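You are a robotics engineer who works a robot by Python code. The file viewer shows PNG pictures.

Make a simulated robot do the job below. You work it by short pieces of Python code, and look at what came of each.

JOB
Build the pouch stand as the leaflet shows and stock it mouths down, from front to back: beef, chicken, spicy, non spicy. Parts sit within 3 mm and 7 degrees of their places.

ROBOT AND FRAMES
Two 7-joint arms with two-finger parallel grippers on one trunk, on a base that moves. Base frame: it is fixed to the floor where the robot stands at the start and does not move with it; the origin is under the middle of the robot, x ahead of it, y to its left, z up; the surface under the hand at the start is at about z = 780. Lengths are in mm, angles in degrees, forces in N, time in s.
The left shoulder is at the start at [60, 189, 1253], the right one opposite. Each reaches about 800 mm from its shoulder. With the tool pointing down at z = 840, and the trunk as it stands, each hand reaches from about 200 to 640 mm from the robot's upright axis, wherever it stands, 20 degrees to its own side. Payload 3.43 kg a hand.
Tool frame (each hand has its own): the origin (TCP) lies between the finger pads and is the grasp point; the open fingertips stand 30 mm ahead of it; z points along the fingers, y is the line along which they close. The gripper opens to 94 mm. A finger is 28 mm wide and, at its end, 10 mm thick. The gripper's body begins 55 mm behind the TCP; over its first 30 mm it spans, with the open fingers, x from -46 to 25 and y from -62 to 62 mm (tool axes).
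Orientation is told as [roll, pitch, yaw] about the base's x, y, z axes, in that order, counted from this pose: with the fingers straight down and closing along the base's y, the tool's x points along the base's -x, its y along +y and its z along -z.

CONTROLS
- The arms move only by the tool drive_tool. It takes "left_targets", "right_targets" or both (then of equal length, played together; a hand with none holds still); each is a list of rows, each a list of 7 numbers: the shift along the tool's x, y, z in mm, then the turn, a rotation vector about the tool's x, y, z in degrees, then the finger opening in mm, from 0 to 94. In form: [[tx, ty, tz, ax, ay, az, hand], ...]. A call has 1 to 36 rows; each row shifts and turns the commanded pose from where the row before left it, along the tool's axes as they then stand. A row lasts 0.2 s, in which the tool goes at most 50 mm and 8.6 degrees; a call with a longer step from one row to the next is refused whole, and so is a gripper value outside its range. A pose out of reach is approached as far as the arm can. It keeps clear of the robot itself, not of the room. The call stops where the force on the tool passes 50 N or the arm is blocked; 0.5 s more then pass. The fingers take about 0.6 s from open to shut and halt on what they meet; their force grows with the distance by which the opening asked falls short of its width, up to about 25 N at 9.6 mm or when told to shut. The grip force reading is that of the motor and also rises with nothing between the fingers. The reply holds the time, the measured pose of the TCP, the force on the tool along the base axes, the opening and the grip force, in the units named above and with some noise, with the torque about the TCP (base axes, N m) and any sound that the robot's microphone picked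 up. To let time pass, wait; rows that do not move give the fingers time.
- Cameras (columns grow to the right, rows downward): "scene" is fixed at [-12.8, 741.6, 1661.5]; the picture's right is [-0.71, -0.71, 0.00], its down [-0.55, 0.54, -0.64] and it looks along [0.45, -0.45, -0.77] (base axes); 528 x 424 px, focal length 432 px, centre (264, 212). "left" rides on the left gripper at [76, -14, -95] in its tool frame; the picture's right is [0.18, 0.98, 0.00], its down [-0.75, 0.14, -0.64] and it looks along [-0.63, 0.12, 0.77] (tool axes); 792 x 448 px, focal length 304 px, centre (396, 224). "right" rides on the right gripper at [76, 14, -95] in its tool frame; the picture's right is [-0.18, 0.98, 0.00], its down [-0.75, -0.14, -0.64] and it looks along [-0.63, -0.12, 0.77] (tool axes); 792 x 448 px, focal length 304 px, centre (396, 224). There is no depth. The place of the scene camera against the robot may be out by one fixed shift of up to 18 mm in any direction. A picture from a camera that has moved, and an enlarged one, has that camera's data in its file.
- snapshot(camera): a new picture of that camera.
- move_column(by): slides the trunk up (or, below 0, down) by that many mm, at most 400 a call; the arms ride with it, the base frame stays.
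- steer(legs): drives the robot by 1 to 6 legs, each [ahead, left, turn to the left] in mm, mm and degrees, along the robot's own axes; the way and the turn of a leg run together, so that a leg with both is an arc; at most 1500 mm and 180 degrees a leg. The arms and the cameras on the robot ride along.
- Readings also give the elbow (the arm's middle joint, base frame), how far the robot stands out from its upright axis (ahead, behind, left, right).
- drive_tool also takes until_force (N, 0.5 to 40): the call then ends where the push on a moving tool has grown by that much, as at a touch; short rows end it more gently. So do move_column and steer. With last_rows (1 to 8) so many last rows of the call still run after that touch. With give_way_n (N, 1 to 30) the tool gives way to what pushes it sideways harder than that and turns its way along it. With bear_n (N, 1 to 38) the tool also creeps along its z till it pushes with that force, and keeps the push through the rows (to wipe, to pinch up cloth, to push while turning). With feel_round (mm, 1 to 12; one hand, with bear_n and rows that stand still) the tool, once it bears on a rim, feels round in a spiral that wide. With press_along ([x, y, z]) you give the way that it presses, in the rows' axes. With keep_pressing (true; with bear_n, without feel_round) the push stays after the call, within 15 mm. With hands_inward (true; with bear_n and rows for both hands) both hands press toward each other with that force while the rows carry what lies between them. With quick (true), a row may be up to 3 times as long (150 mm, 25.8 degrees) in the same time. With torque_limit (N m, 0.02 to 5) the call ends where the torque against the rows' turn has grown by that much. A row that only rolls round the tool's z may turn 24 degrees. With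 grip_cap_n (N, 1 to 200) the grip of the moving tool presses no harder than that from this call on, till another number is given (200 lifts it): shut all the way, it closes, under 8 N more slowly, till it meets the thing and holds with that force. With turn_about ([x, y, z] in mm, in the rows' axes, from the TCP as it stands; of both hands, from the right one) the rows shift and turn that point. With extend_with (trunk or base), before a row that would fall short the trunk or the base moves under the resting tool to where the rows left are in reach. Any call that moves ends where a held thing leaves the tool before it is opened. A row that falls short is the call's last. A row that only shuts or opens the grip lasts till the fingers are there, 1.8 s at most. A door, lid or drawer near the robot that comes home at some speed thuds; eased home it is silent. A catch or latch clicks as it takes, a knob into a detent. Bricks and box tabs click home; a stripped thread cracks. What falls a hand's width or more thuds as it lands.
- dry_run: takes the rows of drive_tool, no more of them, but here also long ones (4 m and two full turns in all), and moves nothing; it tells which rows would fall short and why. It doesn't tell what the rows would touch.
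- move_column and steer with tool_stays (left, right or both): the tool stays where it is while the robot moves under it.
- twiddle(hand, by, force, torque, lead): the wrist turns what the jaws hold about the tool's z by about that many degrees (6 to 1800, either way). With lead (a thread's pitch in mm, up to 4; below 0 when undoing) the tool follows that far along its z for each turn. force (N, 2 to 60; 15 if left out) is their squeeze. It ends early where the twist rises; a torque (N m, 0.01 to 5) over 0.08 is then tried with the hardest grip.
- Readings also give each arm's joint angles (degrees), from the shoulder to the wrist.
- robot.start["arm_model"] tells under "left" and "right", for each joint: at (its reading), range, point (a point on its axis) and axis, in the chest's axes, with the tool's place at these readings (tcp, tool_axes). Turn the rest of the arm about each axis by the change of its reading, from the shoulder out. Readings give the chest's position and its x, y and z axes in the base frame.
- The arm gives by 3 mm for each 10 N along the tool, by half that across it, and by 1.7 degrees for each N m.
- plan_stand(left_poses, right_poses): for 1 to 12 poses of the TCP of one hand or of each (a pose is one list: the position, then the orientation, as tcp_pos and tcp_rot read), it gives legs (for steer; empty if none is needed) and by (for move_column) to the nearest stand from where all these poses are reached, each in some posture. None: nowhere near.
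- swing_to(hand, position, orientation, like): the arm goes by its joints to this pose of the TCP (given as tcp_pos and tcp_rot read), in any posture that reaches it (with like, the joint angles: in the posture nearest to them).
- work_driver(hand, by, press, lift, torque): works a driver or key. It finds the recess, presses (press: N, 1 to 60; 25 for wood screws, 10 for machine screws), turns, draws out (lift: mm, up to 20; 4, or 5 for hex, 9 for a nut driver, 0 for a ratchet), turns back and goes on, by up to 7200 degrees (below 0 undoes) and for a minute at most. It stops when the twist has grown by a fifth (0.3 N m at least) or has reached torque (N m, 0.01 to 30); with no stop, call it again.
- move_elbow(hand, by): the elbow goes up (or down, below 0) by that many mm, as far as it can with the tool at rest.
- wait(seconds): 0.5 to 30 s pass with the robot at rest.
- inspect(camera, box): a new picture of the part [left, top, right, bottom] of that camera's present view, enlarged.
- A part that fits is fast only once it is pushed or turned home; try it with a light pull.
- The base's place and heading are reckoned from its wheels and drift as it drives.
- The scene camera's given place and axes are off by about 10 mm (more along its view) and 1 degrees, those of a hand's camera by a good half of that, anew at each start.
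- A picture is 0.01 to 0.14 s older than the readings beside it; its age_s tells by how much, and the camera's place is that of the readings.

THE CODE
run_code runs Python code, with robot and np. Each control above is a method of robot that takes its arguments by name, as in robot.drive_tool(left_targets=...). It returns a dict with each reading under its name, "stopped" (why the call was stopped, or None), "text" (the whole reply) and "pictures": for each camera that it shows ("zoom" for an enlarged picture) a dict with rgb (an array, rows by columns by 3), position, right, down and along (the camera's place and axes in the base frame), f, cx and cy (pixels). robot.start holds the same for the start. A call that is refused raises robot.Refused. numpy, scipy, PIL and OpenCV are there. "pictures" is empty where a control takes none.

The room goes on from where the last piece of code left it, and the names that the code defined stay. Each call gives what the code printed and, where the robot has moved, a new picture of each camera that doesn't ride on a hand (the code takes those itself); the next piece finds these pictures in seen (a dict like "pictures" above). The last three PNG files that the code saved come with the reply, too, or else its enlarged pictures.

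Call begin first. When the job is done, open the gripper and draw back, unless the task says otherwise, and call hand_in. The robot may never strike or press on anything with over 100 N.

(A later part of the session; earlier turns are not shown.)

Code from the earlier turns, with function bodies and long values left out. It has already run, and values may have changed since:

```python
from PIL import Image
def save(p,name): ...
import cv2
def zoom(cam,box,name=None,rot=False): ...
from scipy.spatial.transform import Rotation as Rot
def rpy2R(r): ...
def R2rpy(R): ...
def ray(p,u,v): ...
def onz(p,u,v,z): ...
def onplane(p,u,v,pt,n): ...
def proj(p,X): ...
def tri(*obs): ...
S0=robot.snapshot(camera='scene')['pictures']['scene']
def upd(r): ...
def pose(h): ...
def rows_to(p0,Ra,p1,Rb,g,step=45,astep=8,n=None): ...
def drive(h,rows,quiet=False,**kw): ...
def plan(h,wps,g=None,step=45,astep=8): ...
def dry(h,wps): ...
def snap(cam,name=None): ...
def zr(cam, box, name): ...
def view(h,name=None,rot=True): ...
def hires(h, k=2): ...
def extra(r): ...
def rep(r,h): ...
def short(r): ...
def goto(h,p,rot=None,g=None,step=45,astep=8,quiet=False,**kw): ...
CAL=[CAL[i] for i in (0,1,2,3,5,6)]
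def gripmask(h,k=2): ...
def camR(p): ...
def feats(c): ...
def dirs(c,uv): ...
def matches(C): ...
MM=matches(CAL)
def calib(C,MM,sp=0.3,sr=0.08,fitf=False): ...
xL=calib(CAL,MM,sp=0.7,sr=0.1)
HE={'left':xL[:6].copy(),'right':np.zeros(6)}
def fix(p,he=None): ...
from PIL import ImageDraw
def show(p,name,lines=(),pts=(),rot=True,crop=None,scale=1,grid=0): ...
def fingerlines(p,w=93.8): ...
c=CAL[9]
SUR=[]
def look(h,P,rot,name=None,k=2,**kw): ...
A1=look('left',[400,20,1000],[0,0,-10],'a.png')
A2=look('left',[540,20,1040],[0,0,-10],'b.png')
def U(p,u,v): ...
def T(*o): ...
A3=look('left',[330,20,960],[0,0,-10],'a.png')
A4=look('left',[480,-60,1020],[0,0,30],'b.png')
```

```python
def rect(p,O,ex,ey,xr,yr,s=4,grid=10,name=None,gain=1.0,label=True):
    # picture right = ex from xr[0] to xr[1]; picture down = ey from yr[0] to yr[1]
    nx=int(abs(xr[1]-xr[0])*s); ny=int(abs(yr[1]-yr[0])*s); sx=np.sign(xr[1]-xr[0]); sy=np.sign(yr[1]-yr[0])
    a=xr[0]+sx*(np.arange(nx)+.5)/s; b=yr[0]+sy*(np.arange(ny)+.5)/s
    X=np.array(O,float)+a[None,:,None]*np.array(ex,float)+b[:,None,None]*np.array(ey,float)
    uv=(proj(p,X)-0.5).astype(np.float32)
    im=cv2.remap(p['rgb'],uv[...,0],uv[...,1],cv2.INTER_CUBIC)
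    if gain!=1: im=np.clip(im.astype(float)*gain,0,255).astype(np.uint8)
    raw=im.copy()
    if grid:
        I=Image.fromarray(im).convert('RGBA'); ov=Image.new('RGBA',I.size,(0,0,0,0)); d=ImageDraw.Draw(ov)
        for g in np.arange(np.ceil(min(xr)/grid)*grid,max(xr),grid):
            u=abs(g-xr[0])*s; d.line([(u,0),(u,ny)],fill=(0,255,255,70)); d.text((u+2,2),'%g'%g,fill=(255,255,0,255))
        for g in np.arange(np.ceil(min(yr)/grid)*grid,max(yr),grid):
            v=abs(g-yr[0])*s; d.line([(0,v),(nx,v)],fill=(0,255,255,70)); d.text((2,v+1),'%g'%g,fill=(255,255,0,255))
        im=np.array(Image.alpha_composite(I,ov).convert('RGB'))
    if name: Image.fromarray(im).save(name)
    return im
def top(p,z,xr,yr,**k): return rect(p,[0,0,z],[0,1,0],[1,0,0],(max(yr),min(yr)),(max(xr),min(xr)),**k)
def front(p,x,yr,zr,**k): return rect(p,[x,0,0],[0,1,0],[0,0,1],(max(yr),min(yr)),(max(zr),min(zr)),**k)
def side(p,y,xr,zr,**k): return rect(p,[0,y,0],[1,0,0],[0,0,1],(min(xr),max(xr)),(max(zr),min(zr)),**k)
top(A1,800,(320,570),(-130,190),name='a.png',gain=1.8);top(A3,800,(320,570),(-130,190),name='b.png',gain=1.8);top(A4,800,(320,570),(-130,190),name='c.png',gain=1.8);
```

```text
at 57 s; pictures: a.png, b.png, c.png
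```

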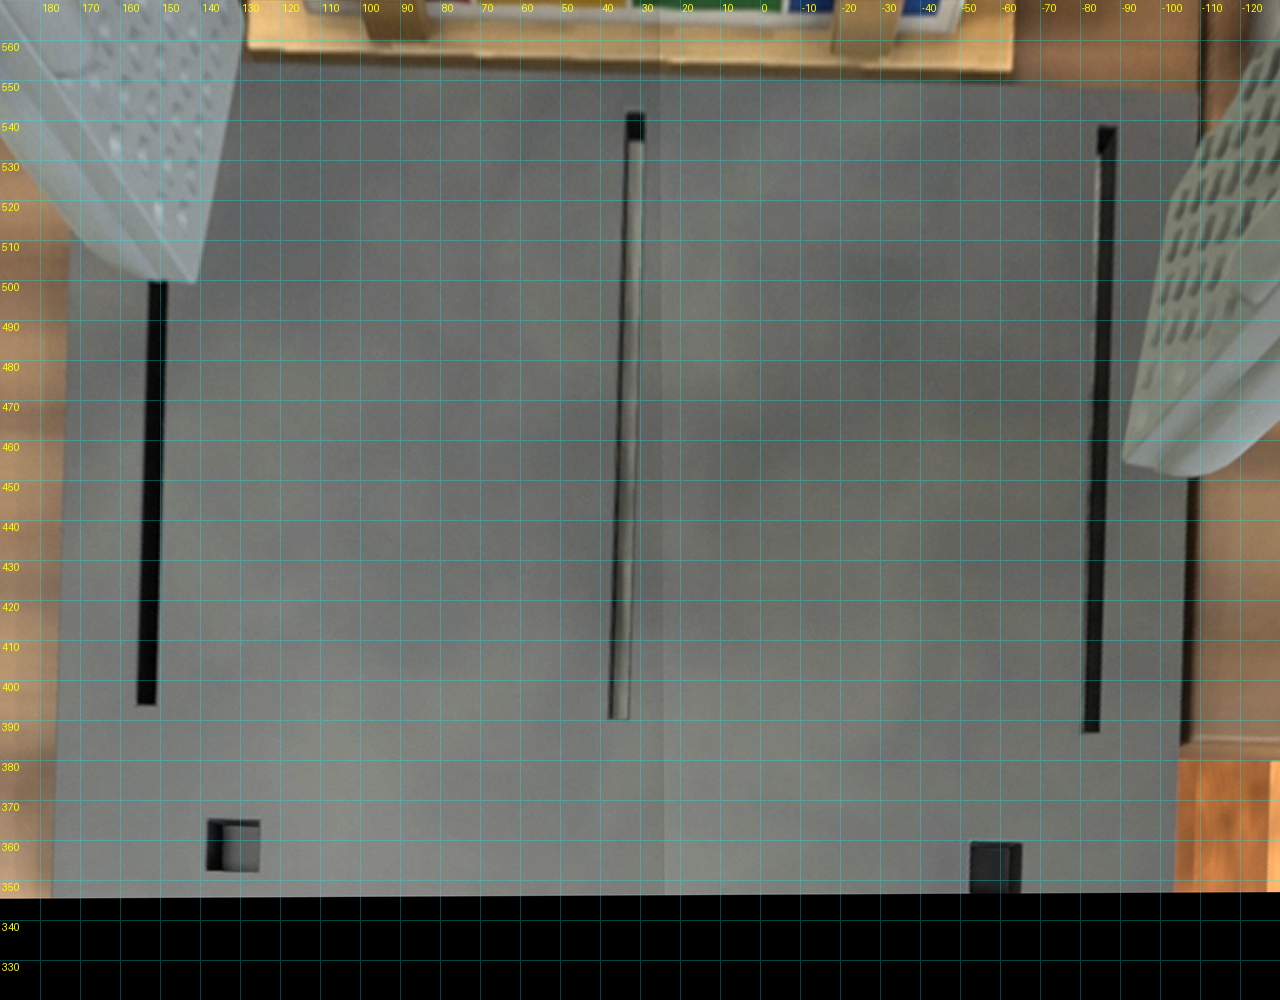

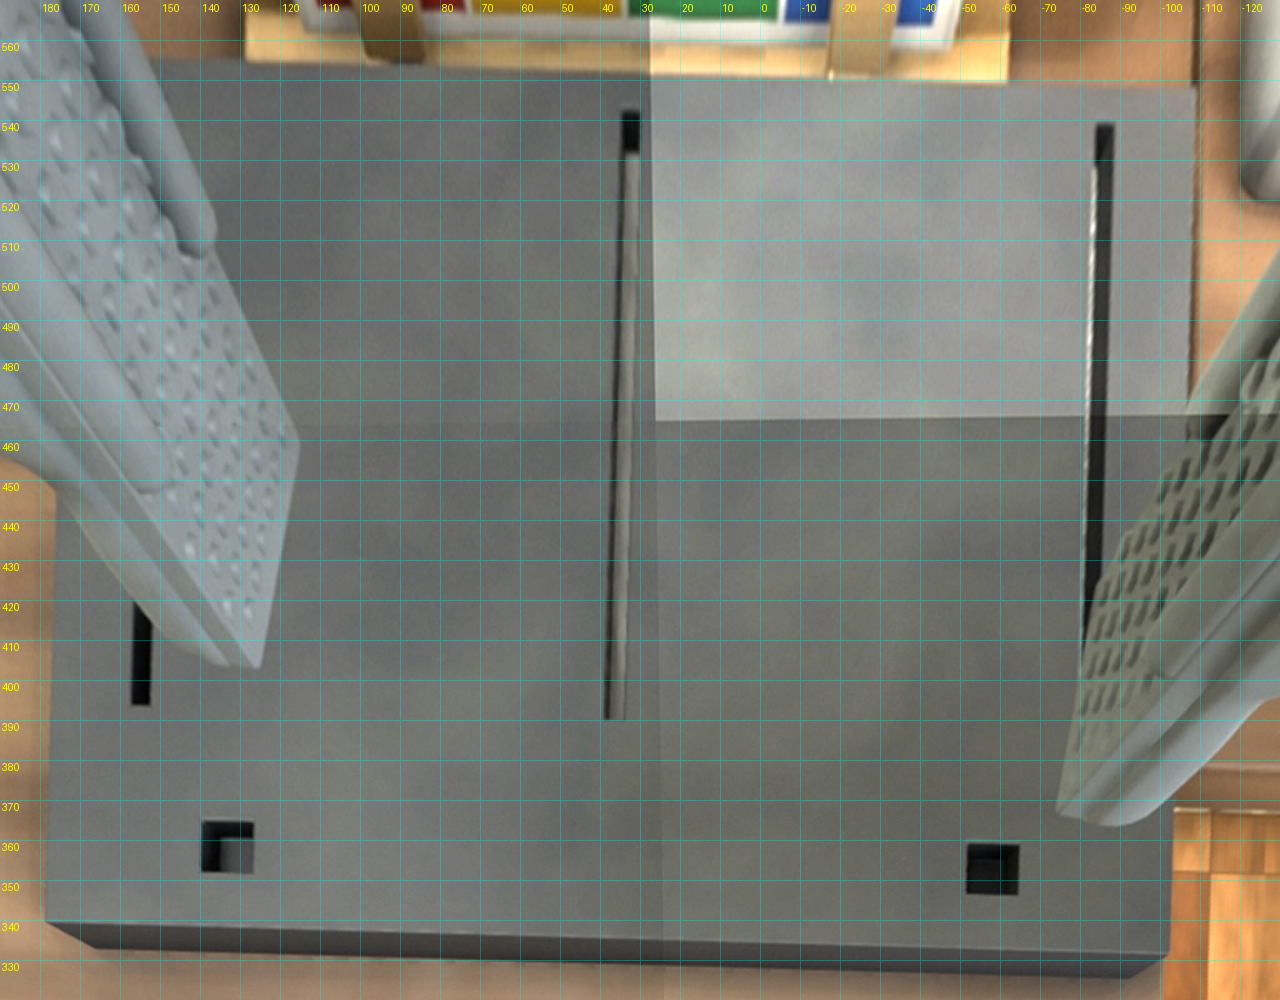

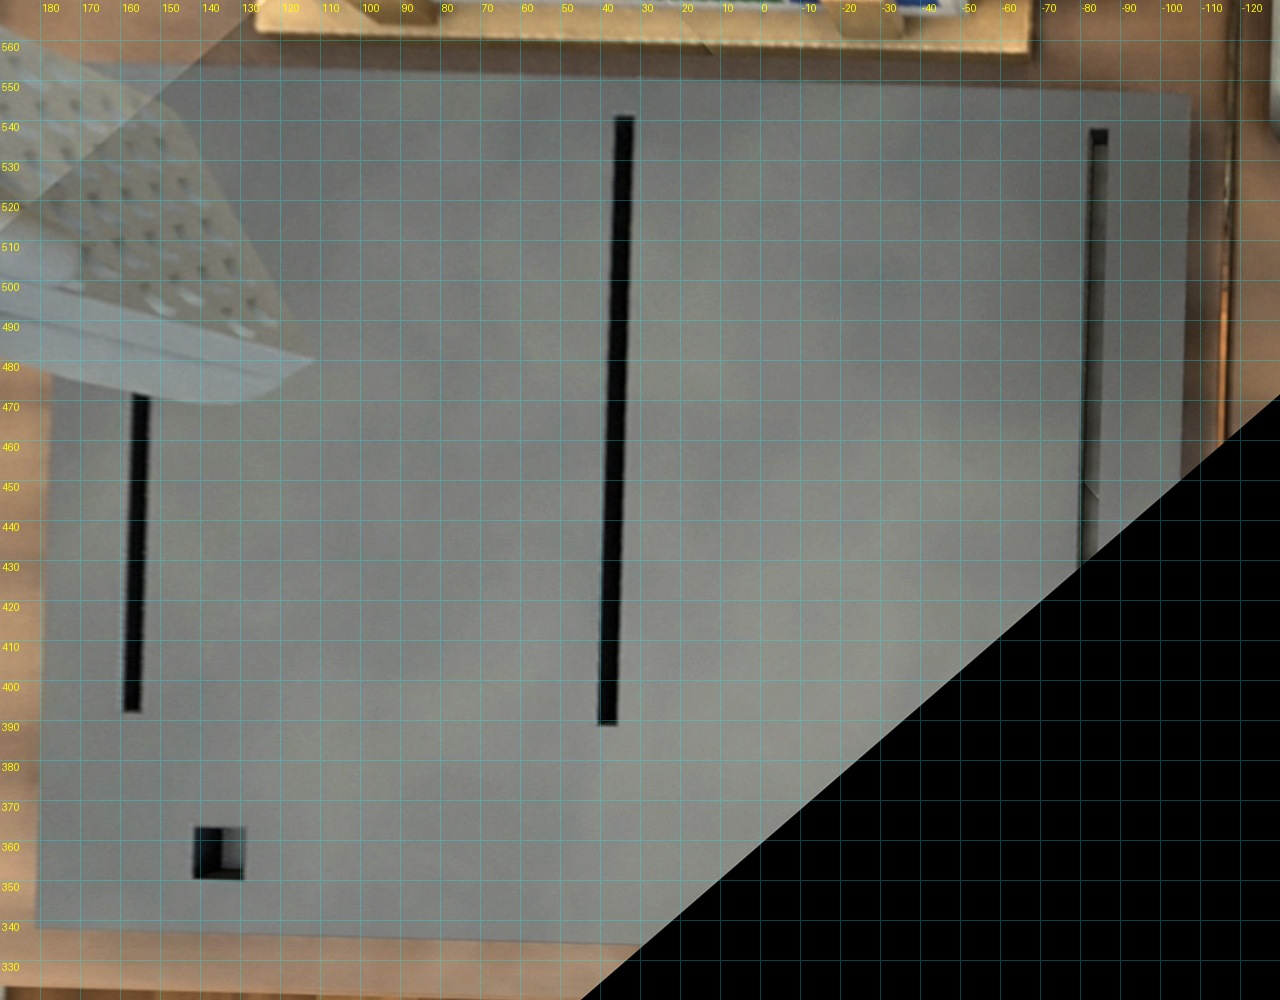

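```python
def fixv(C,x):
    o=[]
    for k,c in enumerate(C):
        q=fix(c,x[:6]); e=x[8+6*k:14+6*k]; Rk=Rot.from_rotvec(e[3:],degrees=True).as_matrix()
        q['position']=c['tcp']+Rk@(q['position']-c['tcp'])+e[:3]
        for n in('right','down','along'): q[n]=Rk@q[n]
        o.append(q)
    return o
FC=fixv(CAL,xL)
show(FC[10],'a.png',crop=[450,350,1050,800],scale=2);show(FC[6],'b.png',crop=[500,420,1000,870],scale=2);show(FC[8],'c.png',crop=[620,450,1170,850],scale=2);
```

```text
at 57 s; pictures: a.png, b.png, c.png
```

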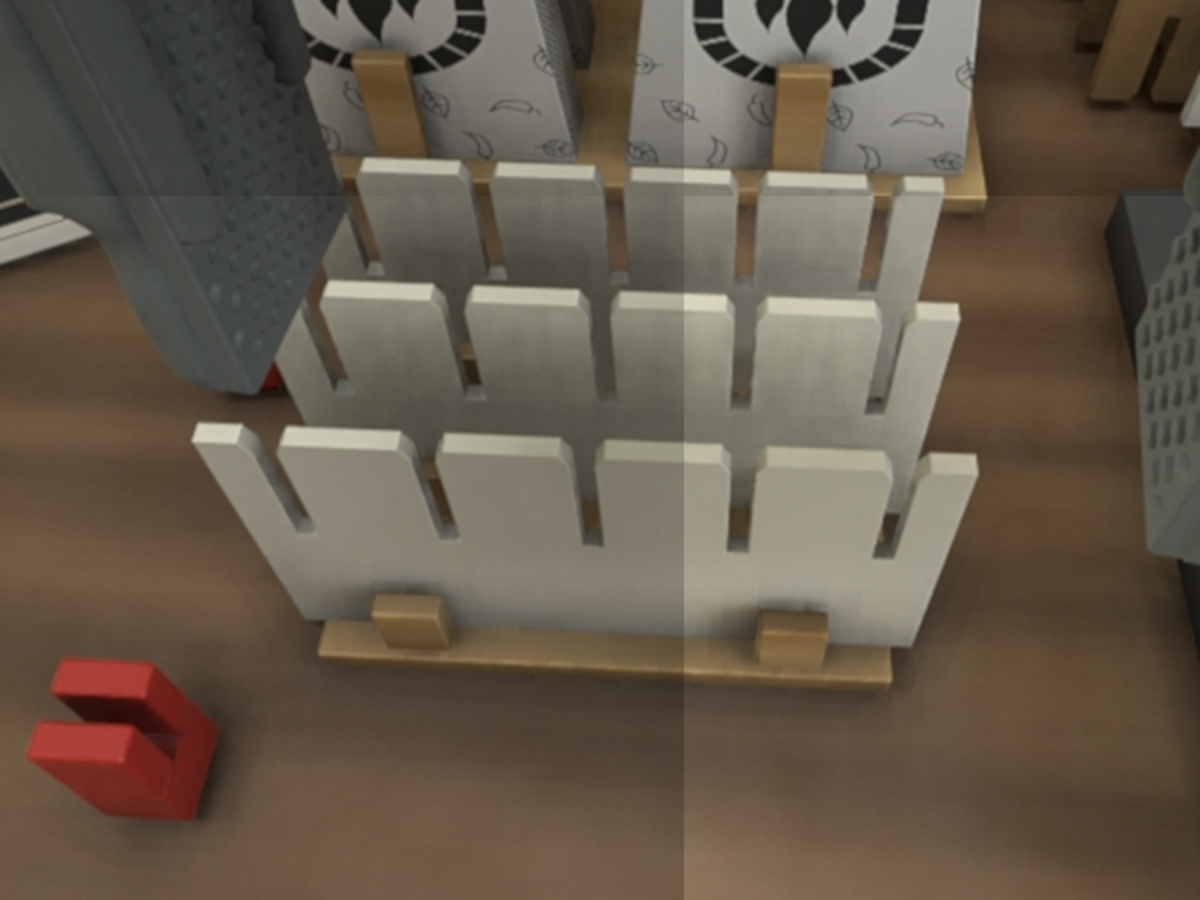

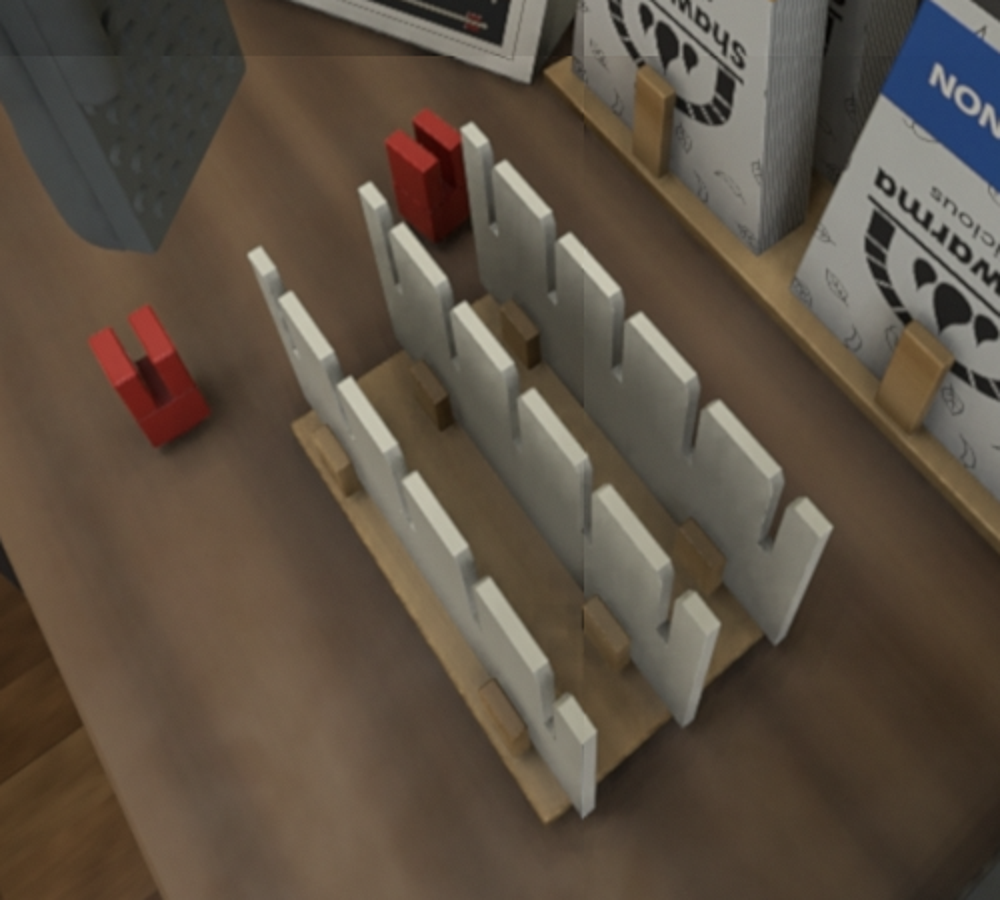

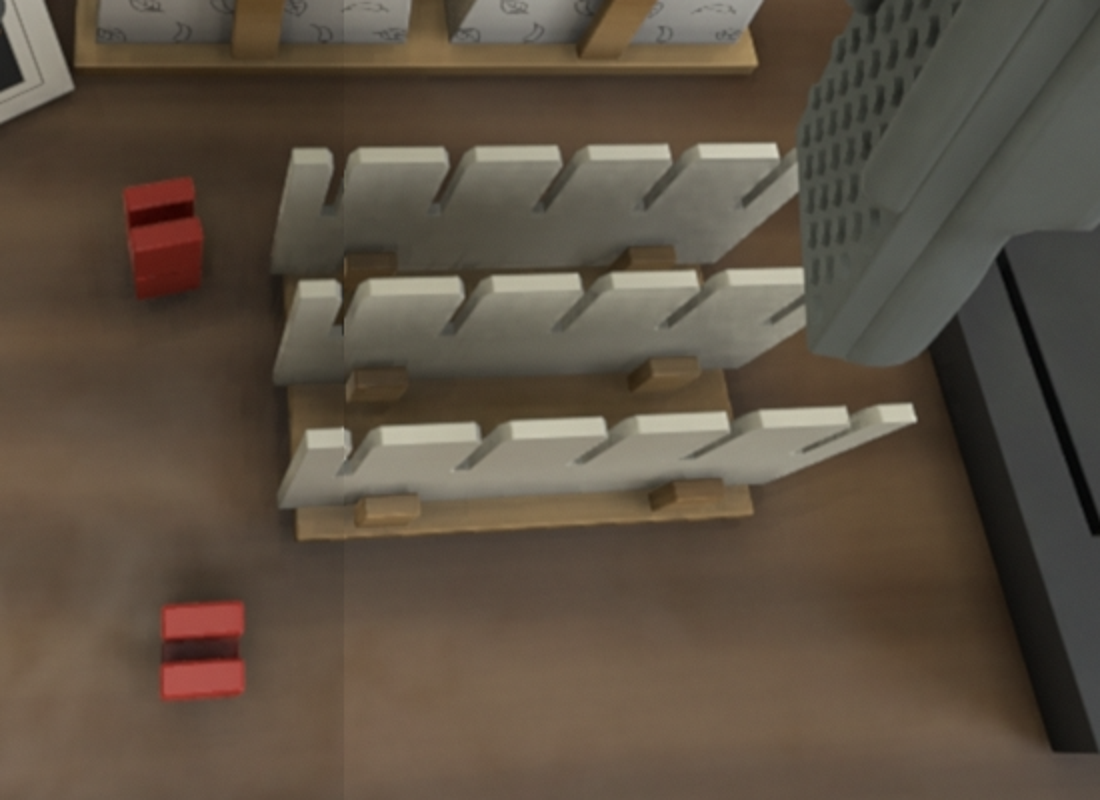

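```python
def a_(u,v): return (FC[10],450+u/2,350+v/2)
def b_(u,v): return (FC[6],500+u/2,420+v/2)
def c_(u,v): return (FC[8],620+u/2,450+v/2)
print('c1 TL front',T(a_(193,442),b_(248,256),c_(306,447)))
print('c1 TR front',T(a_(978,476),b_(583,740),c_(915,421)))
print('c1 TR back',T(a_(975,455),b_(596,731),c_(912,404)))
print('c1 BR front',T(a_(912,646),b_(584,817)))
print('c1 BL front',T(a_(305,618),c_(279,508)))
print('c2 TL front',T(b_(359,190),c_(298,296)))
print('c2 TR front',T(a_(960,322),b_(707,634)))
print('c3 TL front',T(b_(460,130),c_(292,164)))
print('c3 TR front',T(a_(944,193),b_(820,537)))
print('clipA top front-left',T(a_(27,760),b_(90,338),c_(162,700)))
print('clipA top front-right',T(a_(121,763),b_(115,385),c_(244,697)))
print('clipA top back-left',T(a_(62,659),b_(148,307),c_(164,604)))
print('clipB top front-left',T(b_(387,139),c_(130,229+2)),T(b_(387,139),c_(134,252)))
```

```text
c1 TL front (array([419.6, 398.1, 877.3]), [0.3, 0.29, 0.17])
c1 TR front (array([415. , 248.5, 878.2]), [0.38, 0.7, 0.42])
c1 TR back (array([418.7, 248.4, 878.9]), [0.11, 0.11, 0.19])
c1 BR front (array([415.2, 248.4, 789.4]), [0.17, 0.17])
c1 BL front (array([419.4, 397.9, 788.9]), [0.14, 0.14])
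c2 TL front (array([454.7, 397.5, 877. ]), [0.13, 0.13])
c2 TR front (array([449.8, 247.4, 878.1]), [0.3, 0.3])
c3 TL front (array([489.2, 396.4, 877.3]), [0.08, 0.08])
c3 TR front (array([484.7, 246.4, 877.9]), [0.13, 0.13])
clipA top front-left (array([373.8, 432.1, 833.3]), [0.36, 0.79, 0.65])
clipA top front-right (array([372.9, 412.8, 834.5]), [0.32, 0.79, 1.0])
clipA top back-left (array([393.1, 431.3, 833.6]), [0.28, 0.52, 0.37])
clipB top front-left (array([486.7, 438.7, 833.9]), [2.4, 2.4]) (array([483.6, 437.9, 833.8]), [0.55, 0.55])
at 57 s; pictures: none, as the robot has not moved
```

```python
def Z(p,u,v,z): return onz(*U(p,u,v),z)
print('wall',Z(A2,1300,488,780),Z(A2,1584,494,780),Z(A1,1500,320,780),Z(A4,1400,660,780), Z(A4,1200,548,780))
print('board1 TL',T((A2,491,577),(A4,657,314)),'b2',T((A2,512,526),(A4,692,294)))
print('board1 TR',Z(A1,1017,337,870))
print('sign TL',T((A2,520,646),(A4,646,364),(A3,585,240)))
print('sign TR',T((A2,1021,665),(A4,964,595),(A1,984,385)))
print('sign BR',T((A2,996,702),(A4,947,636),(A1,968,442),(A3,964,317)))
B1=look('left',[540,330,1120],[0,0,-10],'a.png')
B2=look('left',[590,200,1120],[0,0,35],'b.png')
```

```text
wall [ 728.2 -332.6  780. ] [ 724.8 -526.8  780. ] [ 724.9 -543.5  780. ] [ 734.8 -273.   780. ] [ 736.5 -167.4  780. ]
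board1 TL (array([605.4, 167.9, 867.1]), [0.58, 0.58]) b2 (array([634.6, 166.8, 867. ]), [0.34, 0.34])
board1 TR [591.7 -99.7 870. ]
sign TL (array([577.2, 149.2, 854.4]), [0.41, 0.33, 0.4])
sign TR (array([570.9, -80.6, 853.3]), [0.82, 0.77, 0.66])
sign BR (array([570.9, -81.5, 805.7]), [0.75, 1.04, 1.17, 0.39])
left t 59.5 pos [540.5, 329.3, 1118.6] rot [0.2, -0.2, -10.2] F [-0.7, 0.2, 0.2] T [0.03, -0.02, 0.02] w 93.8 gf 0.0 J [16, 45, 3, 76, 0, 56, -27]  left joints allow a turn about the tool's z of: [140.0, -190.0]
left t 60.8 pos [545.2, 307.6, 1117.2] rot [0.4, -0.1, -2.9] F [-0.1, -1.0, -0.1] T [0.02, 0.03, 0.01] w 93.8 gf 0.1 J [14, 45, 3, 76, 0, 56, -16]  left hand out of reach, approached as far as the arm can: row 2 (row 2: joint 6 at its end (1 is at the shoulder); short by 23.0 mm and 8.0 degrees) left joints allow a turn about the tool's z of: [150.0, -180.0]
Traceback (most recent call last):
  File "code24", line 10, in <module>
    B2=look('left',[590,200,1120],[0,0,35],'b.png')
  File "code19", line 6, in look
    if P is not None or rot is not None: goto(h,P,rot,**kw)
                                         ~~~~^^^^^^^^^^^^^^
  File "code14", line 14, in goto
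    raise RuntimeError('short')
RuntimeError: short
at 61 s; pictures: scene, a.png
```

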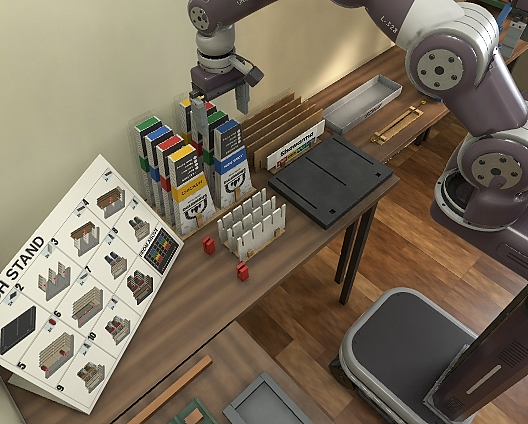

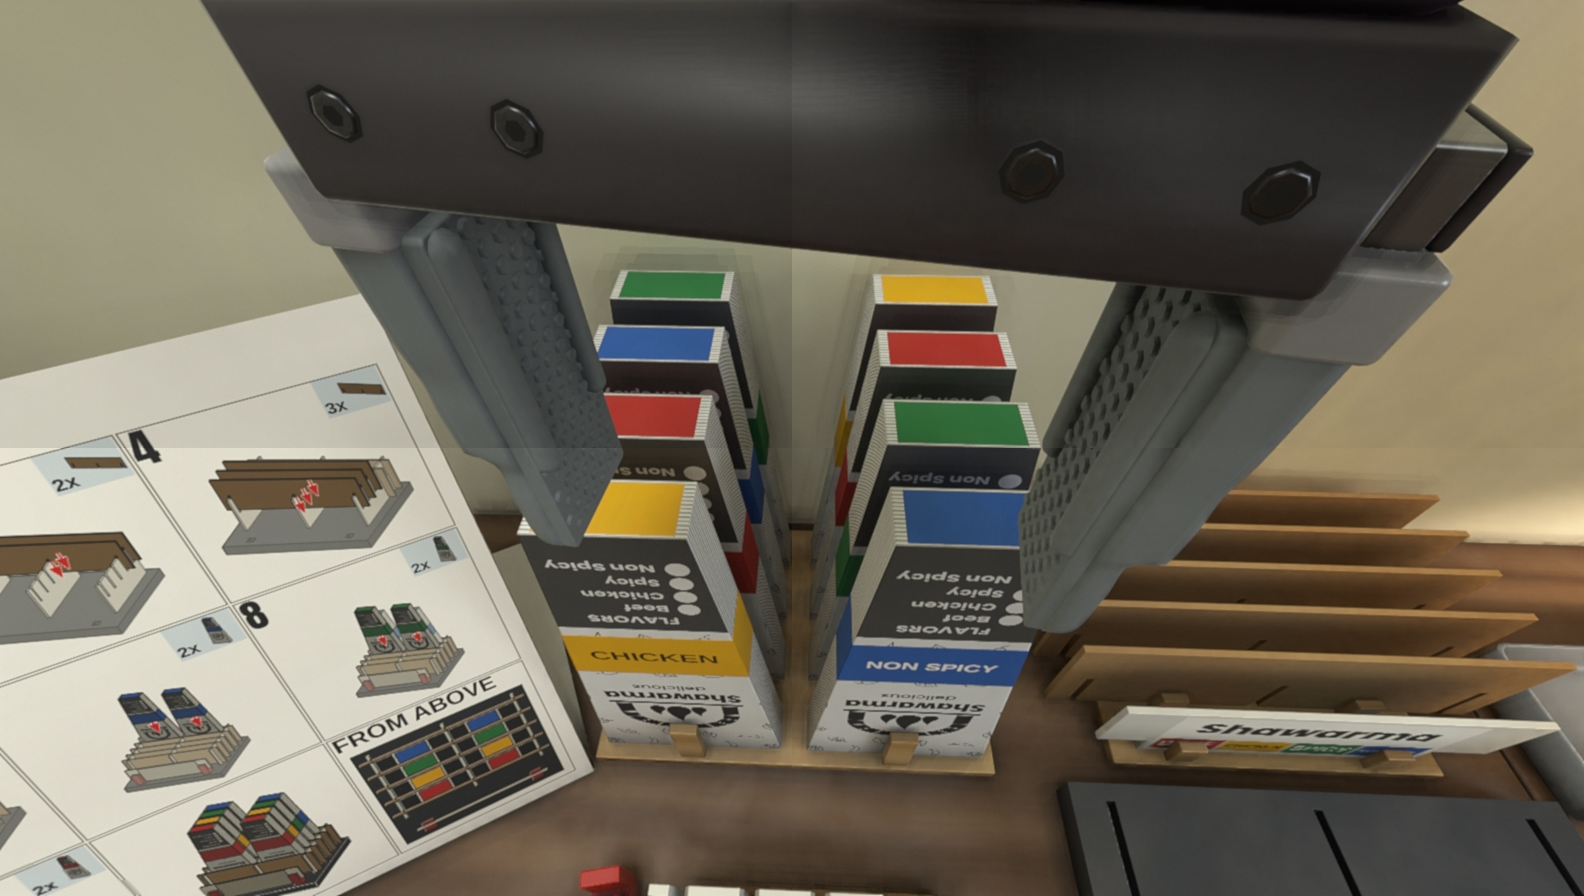

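```python
th=np.radians(-1.7); EX=np.array([np.cos(th),np.sin(th),0]); EY=np.array([-np.sin(th),np.cos(th),0]); EZ=np.array([0,0,1.])
def wallpatch(p,x,yr,zr,s=1.5):
    return rect(p,np.array([x,0,0]),EY,EZ,(max(yr),min(yr)),(max(zr),min(zr)),s=s,grid=0)
def hp(im):
    g=np.log(cv2.cvtColor(im,cv2.COLOR_RGB2GRAY).astype(np.float32)+5); return cv2.GaussianBlur(g,(0,0),2)-cv2.GaussianBlur(g,(0,0),12)
ims=[]
for p in (A1,A2,A4,B1):
    w=wallpatch(p,750,(-550,200),(760,960),s=1.6); ims.append(np.hstack([w]))
    ims.append(np.repeat(np.clip(128+hp(w)*6000,0,255).astype(np.uint8)[...,None],3,2))
Image.fromarray(np.vstack(ims[:4])).save('a.png');Image.fromarray(np.vstack(ims[4:])).save('b.png')
```

```text
at 61 s; pictures: a.png, b.png
```

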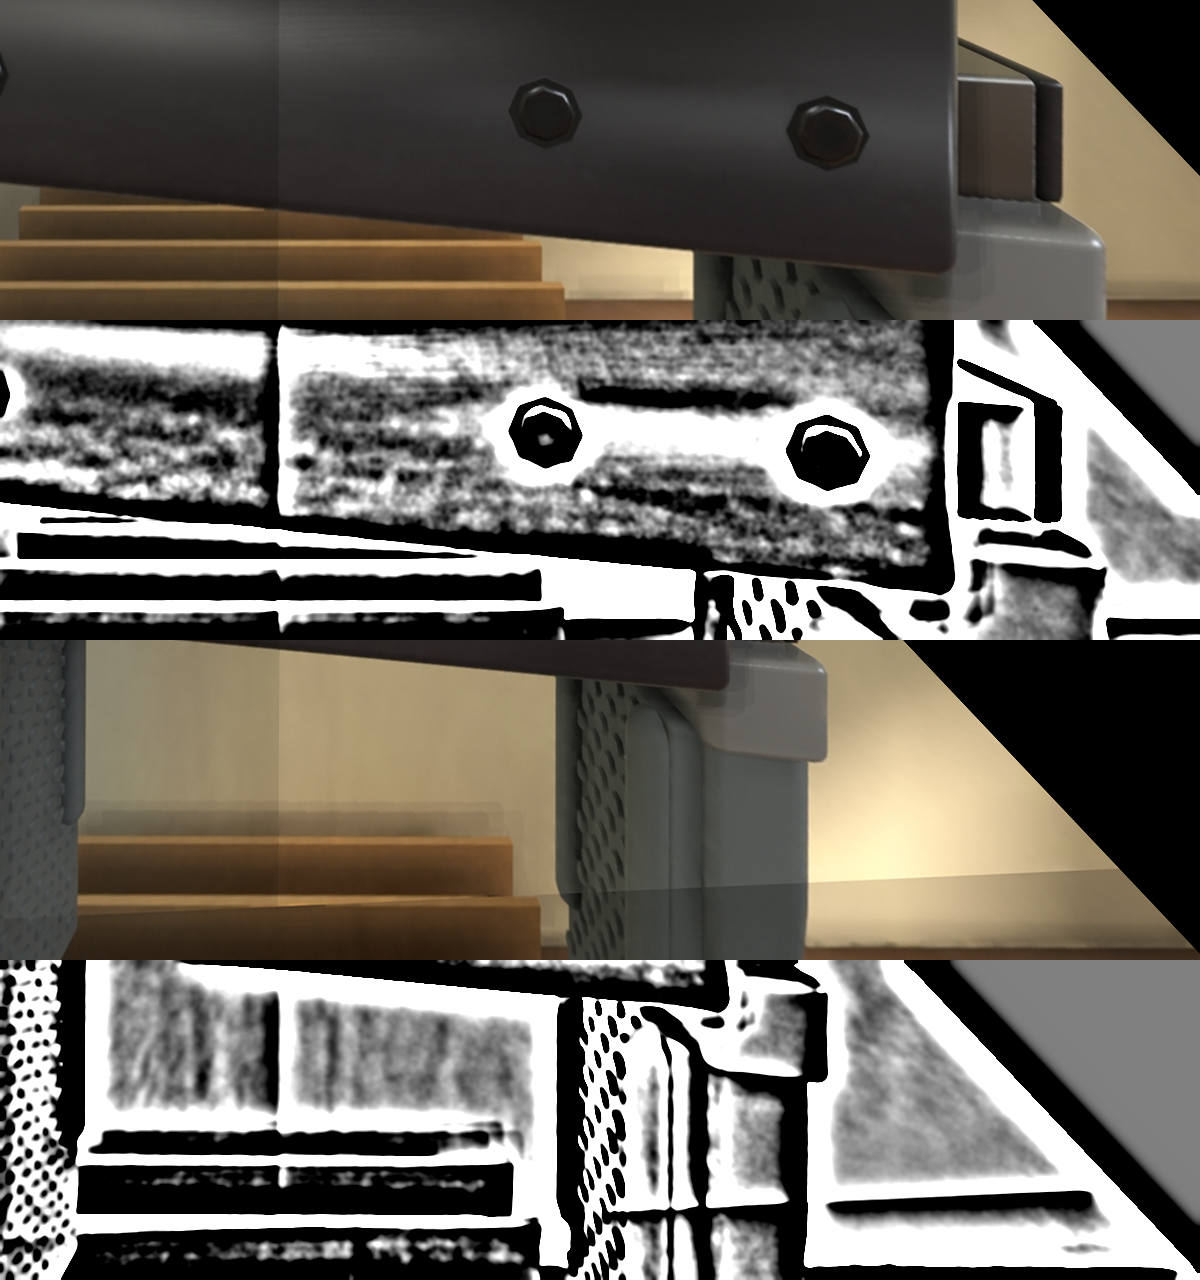

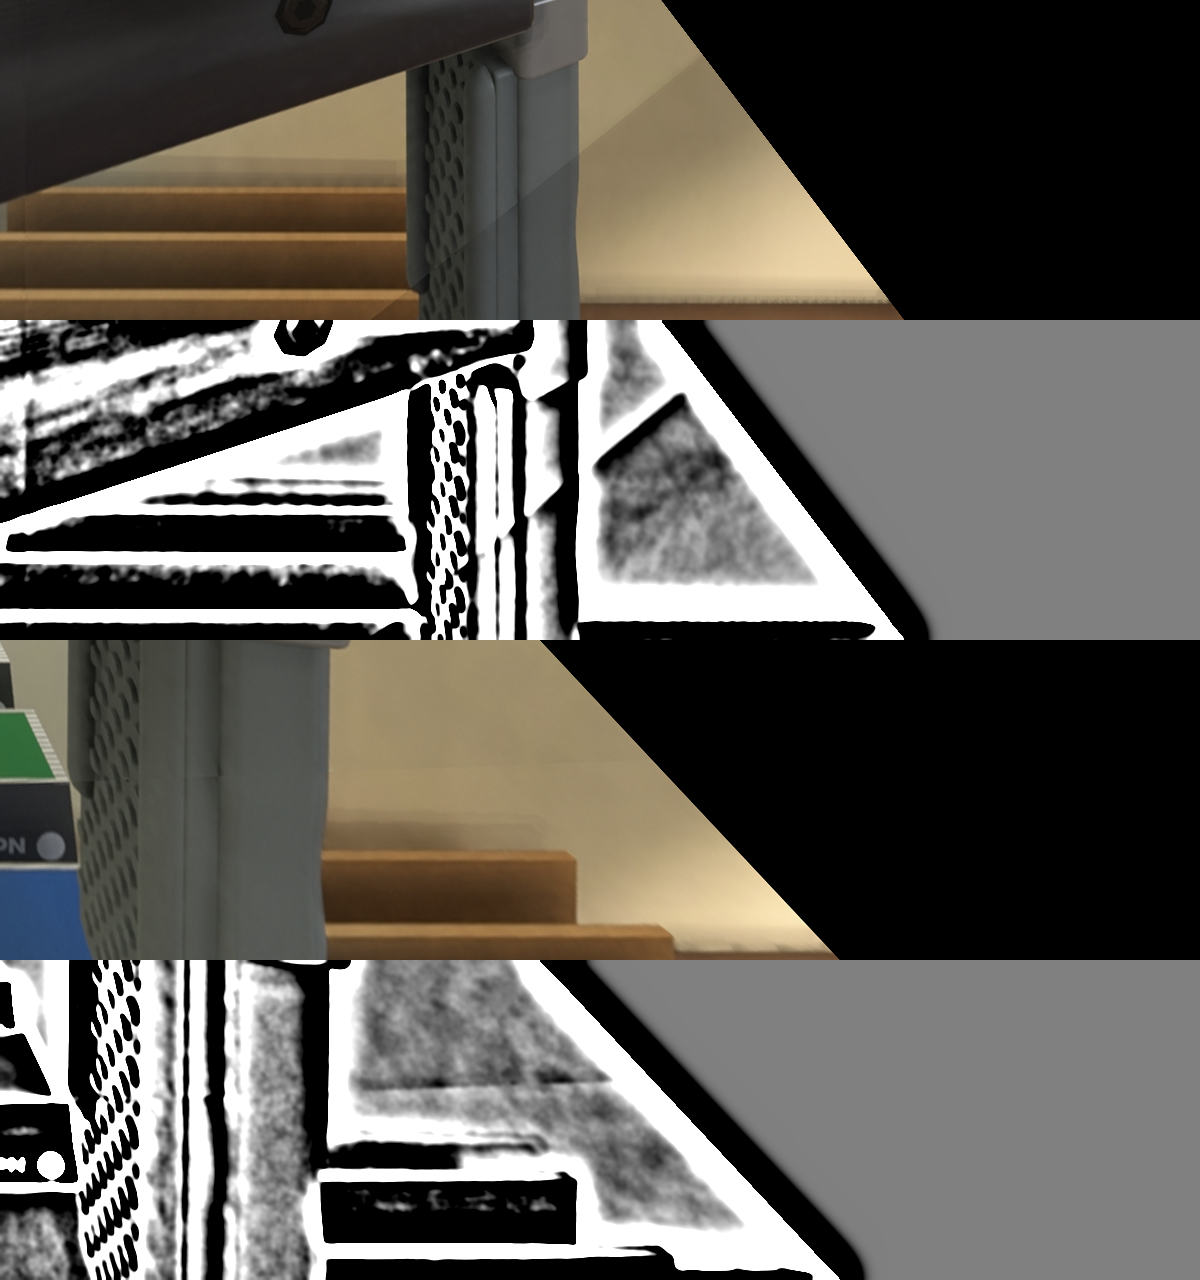

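```python
goto('left',[500,250,1110],[0,-10,-10])
W=[]
for P in ([540,110,1080],[540,40,1080],[540,-20,1080]):
    goto('left',P,[0,-25,-10]); upd(robot.wait(seconds=0.5))
    c=hires('left'); W.append(fix(c))
show(W[0],'a.png',scale=0.6);show(W[2],'b.png',scale=0.6)
def hp2(im):
    g=np.log(im.astype(np.float32).mean(2)+5); return cv2.GaussianBlur(g,(0,0),1.5)-cv2.GaussianBlur(g,(0,0),8)
for x in range(730,880,10):
    sc=[]
    for i,j in((0,1),(1,2),(0,2)):
        a=hp2(wallpatch(W[i],x,(-60,160),(900,1010),s=1));b=hp2(wallpatch(W[j],x,(-60,160),(900,1010),s=1))
        m=(cv2.dilate(np.abs(a),np.ones((9,9)))<0.015)&(cv2.dilate(np.abs(b),np.ones((9,9)))<0.015)
        sc.append((round(float(np.corrcoef(a[m],b[m])[0,1]),2),int(m.sum())))
    print(x,sc)
```

```text
left t 62.1 pos [500.4, 250.0, 1111.2] rot [-0.2, -10.2, -9.7] F [-0.8, 0.2, -0.1] T [-0.04, 0.01, -0.01] w 93.8 gf 0.0 J [10, 28, 12, 99, 7, 32, -25]  left joints allow a turn about the tool's z of: [140.0, -190.0]
left t 64.1 pos [539.4, 108.4, 1080.6] rot [-0.2, -24.8, -10.1] F [0.8, 0.0, -0.3] T [-0.02, 0.0, 0.02] w 93.8 gf 0.0 J [-9, 31, 16, 100, 5, 8, -6]  left joints allow a turn about the tool's z of: [170.0, -180.0]
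left t 65.6 pos [539.4, 39.7, 1079.6] rot [0.4, -25.1, -10.4] F [0.0, 0.4, -0.7] T [0.0, 0.04, 0.0] w 93.8 gf 0.0 J [-19, 32, 18, 94, -20, 12, 27]  left joints allow a turn about the tool's z of: [200.0, -150.0]
left t 67.1 pos [539.5, -20.3, 1081.6] rot [0.2, -25.1, -9.8] F [-0.6, -0.4, 0.6] T [-0.01, -0.01, -0.01] w 93.8 gf 0.2 J [-26, 34, 18, 87, -25, 17, 39]  left joints allow a turn about the tool's z of: [210.0, -140.0]
730 [(0.39, 7172), (0.09, 8105), (0.24, 6928)]
740 [(0.35, 7330), (0.12, 7831), (0.48, 6909)]
750 [(0.27, 7844), (0.23, 7915), (0.4, 6983)]
760 [(0.11, 8211), (0.31, 7989), (0.07, 7131)]
770 [(-0.02, 8568), (0.28, 8121), (-0.01, 7524)]
780 [(-0.05, 9194), (0.2, 8372), (-0.04, 7860)]
790 [(-0.08, 9949), (0.11, 8661), (-0.15, 8252)]
800 [(-0.07, 11378), (0.05, 8649), (-0.15, 9313)]
810 [(-0.03, 11924), (-0.0, 8964), (-0.14, 9708)]
820 [(0.02, 12752), (-0.03, 9124), (-0.06, 9833)]
830 [(0.04, 13423), (-0.04, 9467), (0.08, 9982)]
840 [(0.03, 13765), (-0.05, 9590), (0.2, 9953)]
850 [(0.02, 14270), (-0.08, 9762), (0.2, 10102)]
860 [(0.01, 14459), (-0.13, 9990), (0.12, 9950)]
870 [(0.03, 14492), (-0.17, 10238), (0.06, 9791)]
at 68 s; pictures: scene, a.png, b.png
```

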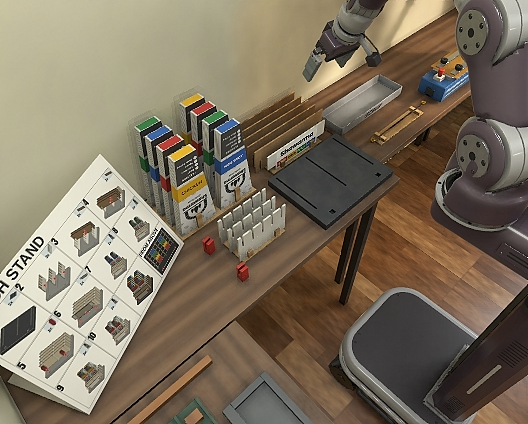

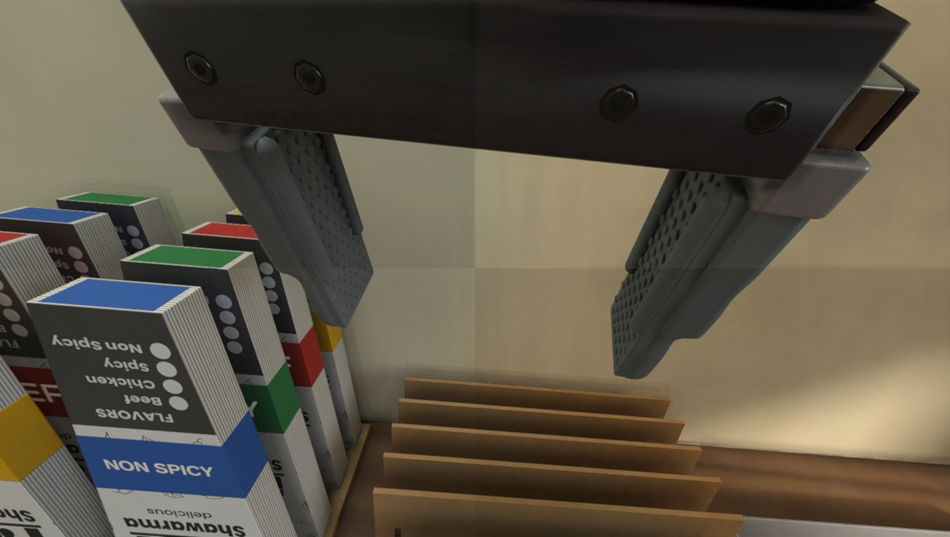

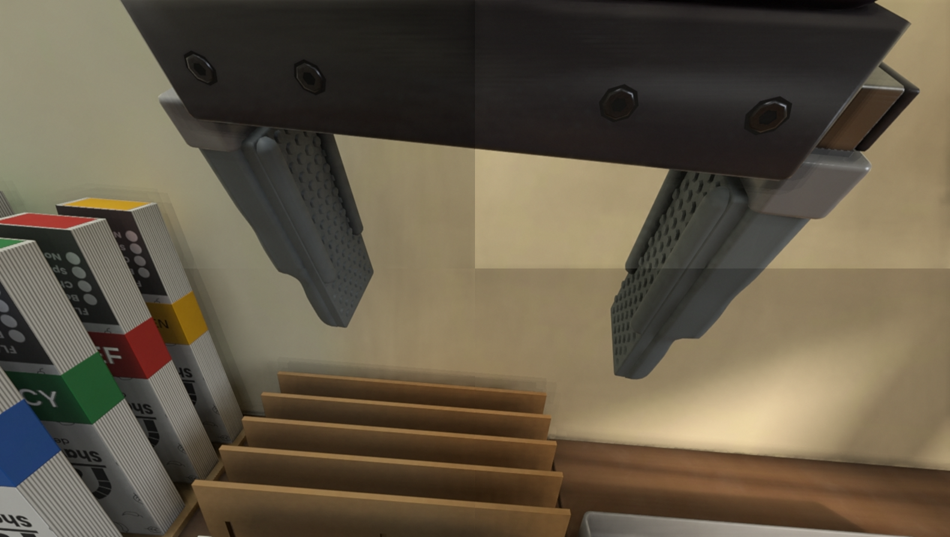

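```python
print('leg foot',Z(A3,870,880,0),Z(A3,190,848,0),Z(A3,1470,665,0),Z(A3,1530,668,0))
print('leg top', onplane(*U(A3,900,796),[340,0,0],[1,0,0]),onplane(*U(A3,965,798),[380,0,0],[1,0,0]))
for z in (200,250,300): print('chassis',z,Z(A3,0,848,z),Z(A3,300,890,z),onz(S0,395,289,z),onz(S0,345,340,z))
print('scene legs',onz(S0,343,304,0),onz(S0,337,283,0),onz(S0,420,148,0))
k=1/0.6
for n,(a,b,c) in enumerate([((374,489),(193,482),(491,577)),((383,454),(220,447),(512,526)),((391,425),(243,418),None),((399,401),(262,394),None),((405,380),(279,374),None)]):
    print('board TL',n+1,T((W[0],a[0]*k,a[1]*k),(W[2],b[0]*k,b[1]*k)))
print('b5 TR',T((W[0],670*k,400*k),(W[2],546*k,395*k),(A2,1011,416)))
def tool(p,X): return p['R'].T@(X-p['tcp'])
for u,v in((322,196),(1310,297),(1515,40),(207,0),(1530,150),(1448,278),(268,160)):
    print((u,v),tool(A2,onplane(*U(A2,u,v),A2['tcp']+A2['R']@[0,0,-55],A2['R'][:,2])),tool(A2,onplane(*U(A2,u,v),A2['tcp']+A2['R']@[25,0,0],A2['R'][:,0])))
goto('left',[480,100,1080],[0,-10,-10])
c=look('left',[330,200,1050],[0,15,-10],'a.png')
zoom('scene',[280,170,528,424],'b.png');
```

```text
leg foot [349.5 -82.3   0. ] [373.5 902.    0. ] [  668.1 -1137.4     0. ] [  664.2 -1236.4     0. ]
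leg top [340.  -44.8 600.7] [ 380.  -138.7  386.7]
chassis 200 [347.7 957.8 200. ] [313.  582.7 200. ] [ 218.2 -197.2  200. ] [226.6  99.  200. ]
chassis 250 [342.2 902.6 250. ] [309.5 549.5 250. ] [ 210.3 -165.   250. ] [218.5 121.  250. ]
chassis 300 [336.7 847.3 300. ] [306.1 516.4 300. ] [ 202.4 -132.9  300. ] [210.3 143.  300. ]
scene legs [ 364.6 -108.9    0. ] [ 446.9 -170.5    0. ] [  667.1 -1190.7    -0. ]
board TL 1 (array([607.5, 168. , 869.4]), [0.8, 0.8])
board TL 2 (array([637.3, 168.2, 867.9]), [1.04, 1.04])
board TL 3 (array([667.4, 168. , 866.2]), [1.31, 1.31])
board TL 4 (array([694.6, 166.1, 867.1]), [1.56, 1.56])
board TL 5 (array([725.3, 165.7, 864.4]), [1.39, 1.39])
b5 TR (array([ 716. , -103.9,  865.6]), [0.92, 1.35, 0.49])
(322, 196) [ 20.4  50.6 -55. ] [ 25.   45.2 -57.8]
(1310, 297) [ 20.8 -47.2 -55. ] [ 25.  -44.3 -57.6]
(1515, 40) [ -58.9 -103.1  -55. ] [ 25.  -44.6 -75.4]
(207, 0) [-42.5 123.2 -55. ] [ 25.   44.7 -73.8]
(1530, 150) [-15.1 -82.6 -55. ] [ 25.  -50.1 -69.6]
(1448, 278) [ 15.4 -60.4 -55. ] [ 25.  -52.2 -60.3]
(268, 160) [ 13.9  62.7 -55. ] [ 25.   48.8 -61. ]
left t 68.7 pos [480.8, 100.3, 1078.5] rot [-0.4, -10.1, -10.2] F [-0.5, -0.5, -0.5] T [0.0, -0.01, 0.0] w 93.8 gf 0.0 J [-12, 28, 17, 101, 0, 24, 1]  left joints allow a turn about the tool's z of: [170.0, -170.0]
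left t 71.0 pos [329.4, 201.4, 1049.4] rot [0.2, 15.4, -9.8] F [0.1, 0.8, -0.4] T [0.01, 0.01, -0.02] w 93.8 gf 0.0 J [1, 22, 22, 115, -5, 36, -6]  left joints allow a turn about the tool's z of: [160.0, -170.0]
at 72 s; pictures: scene, a.png, b.png
```

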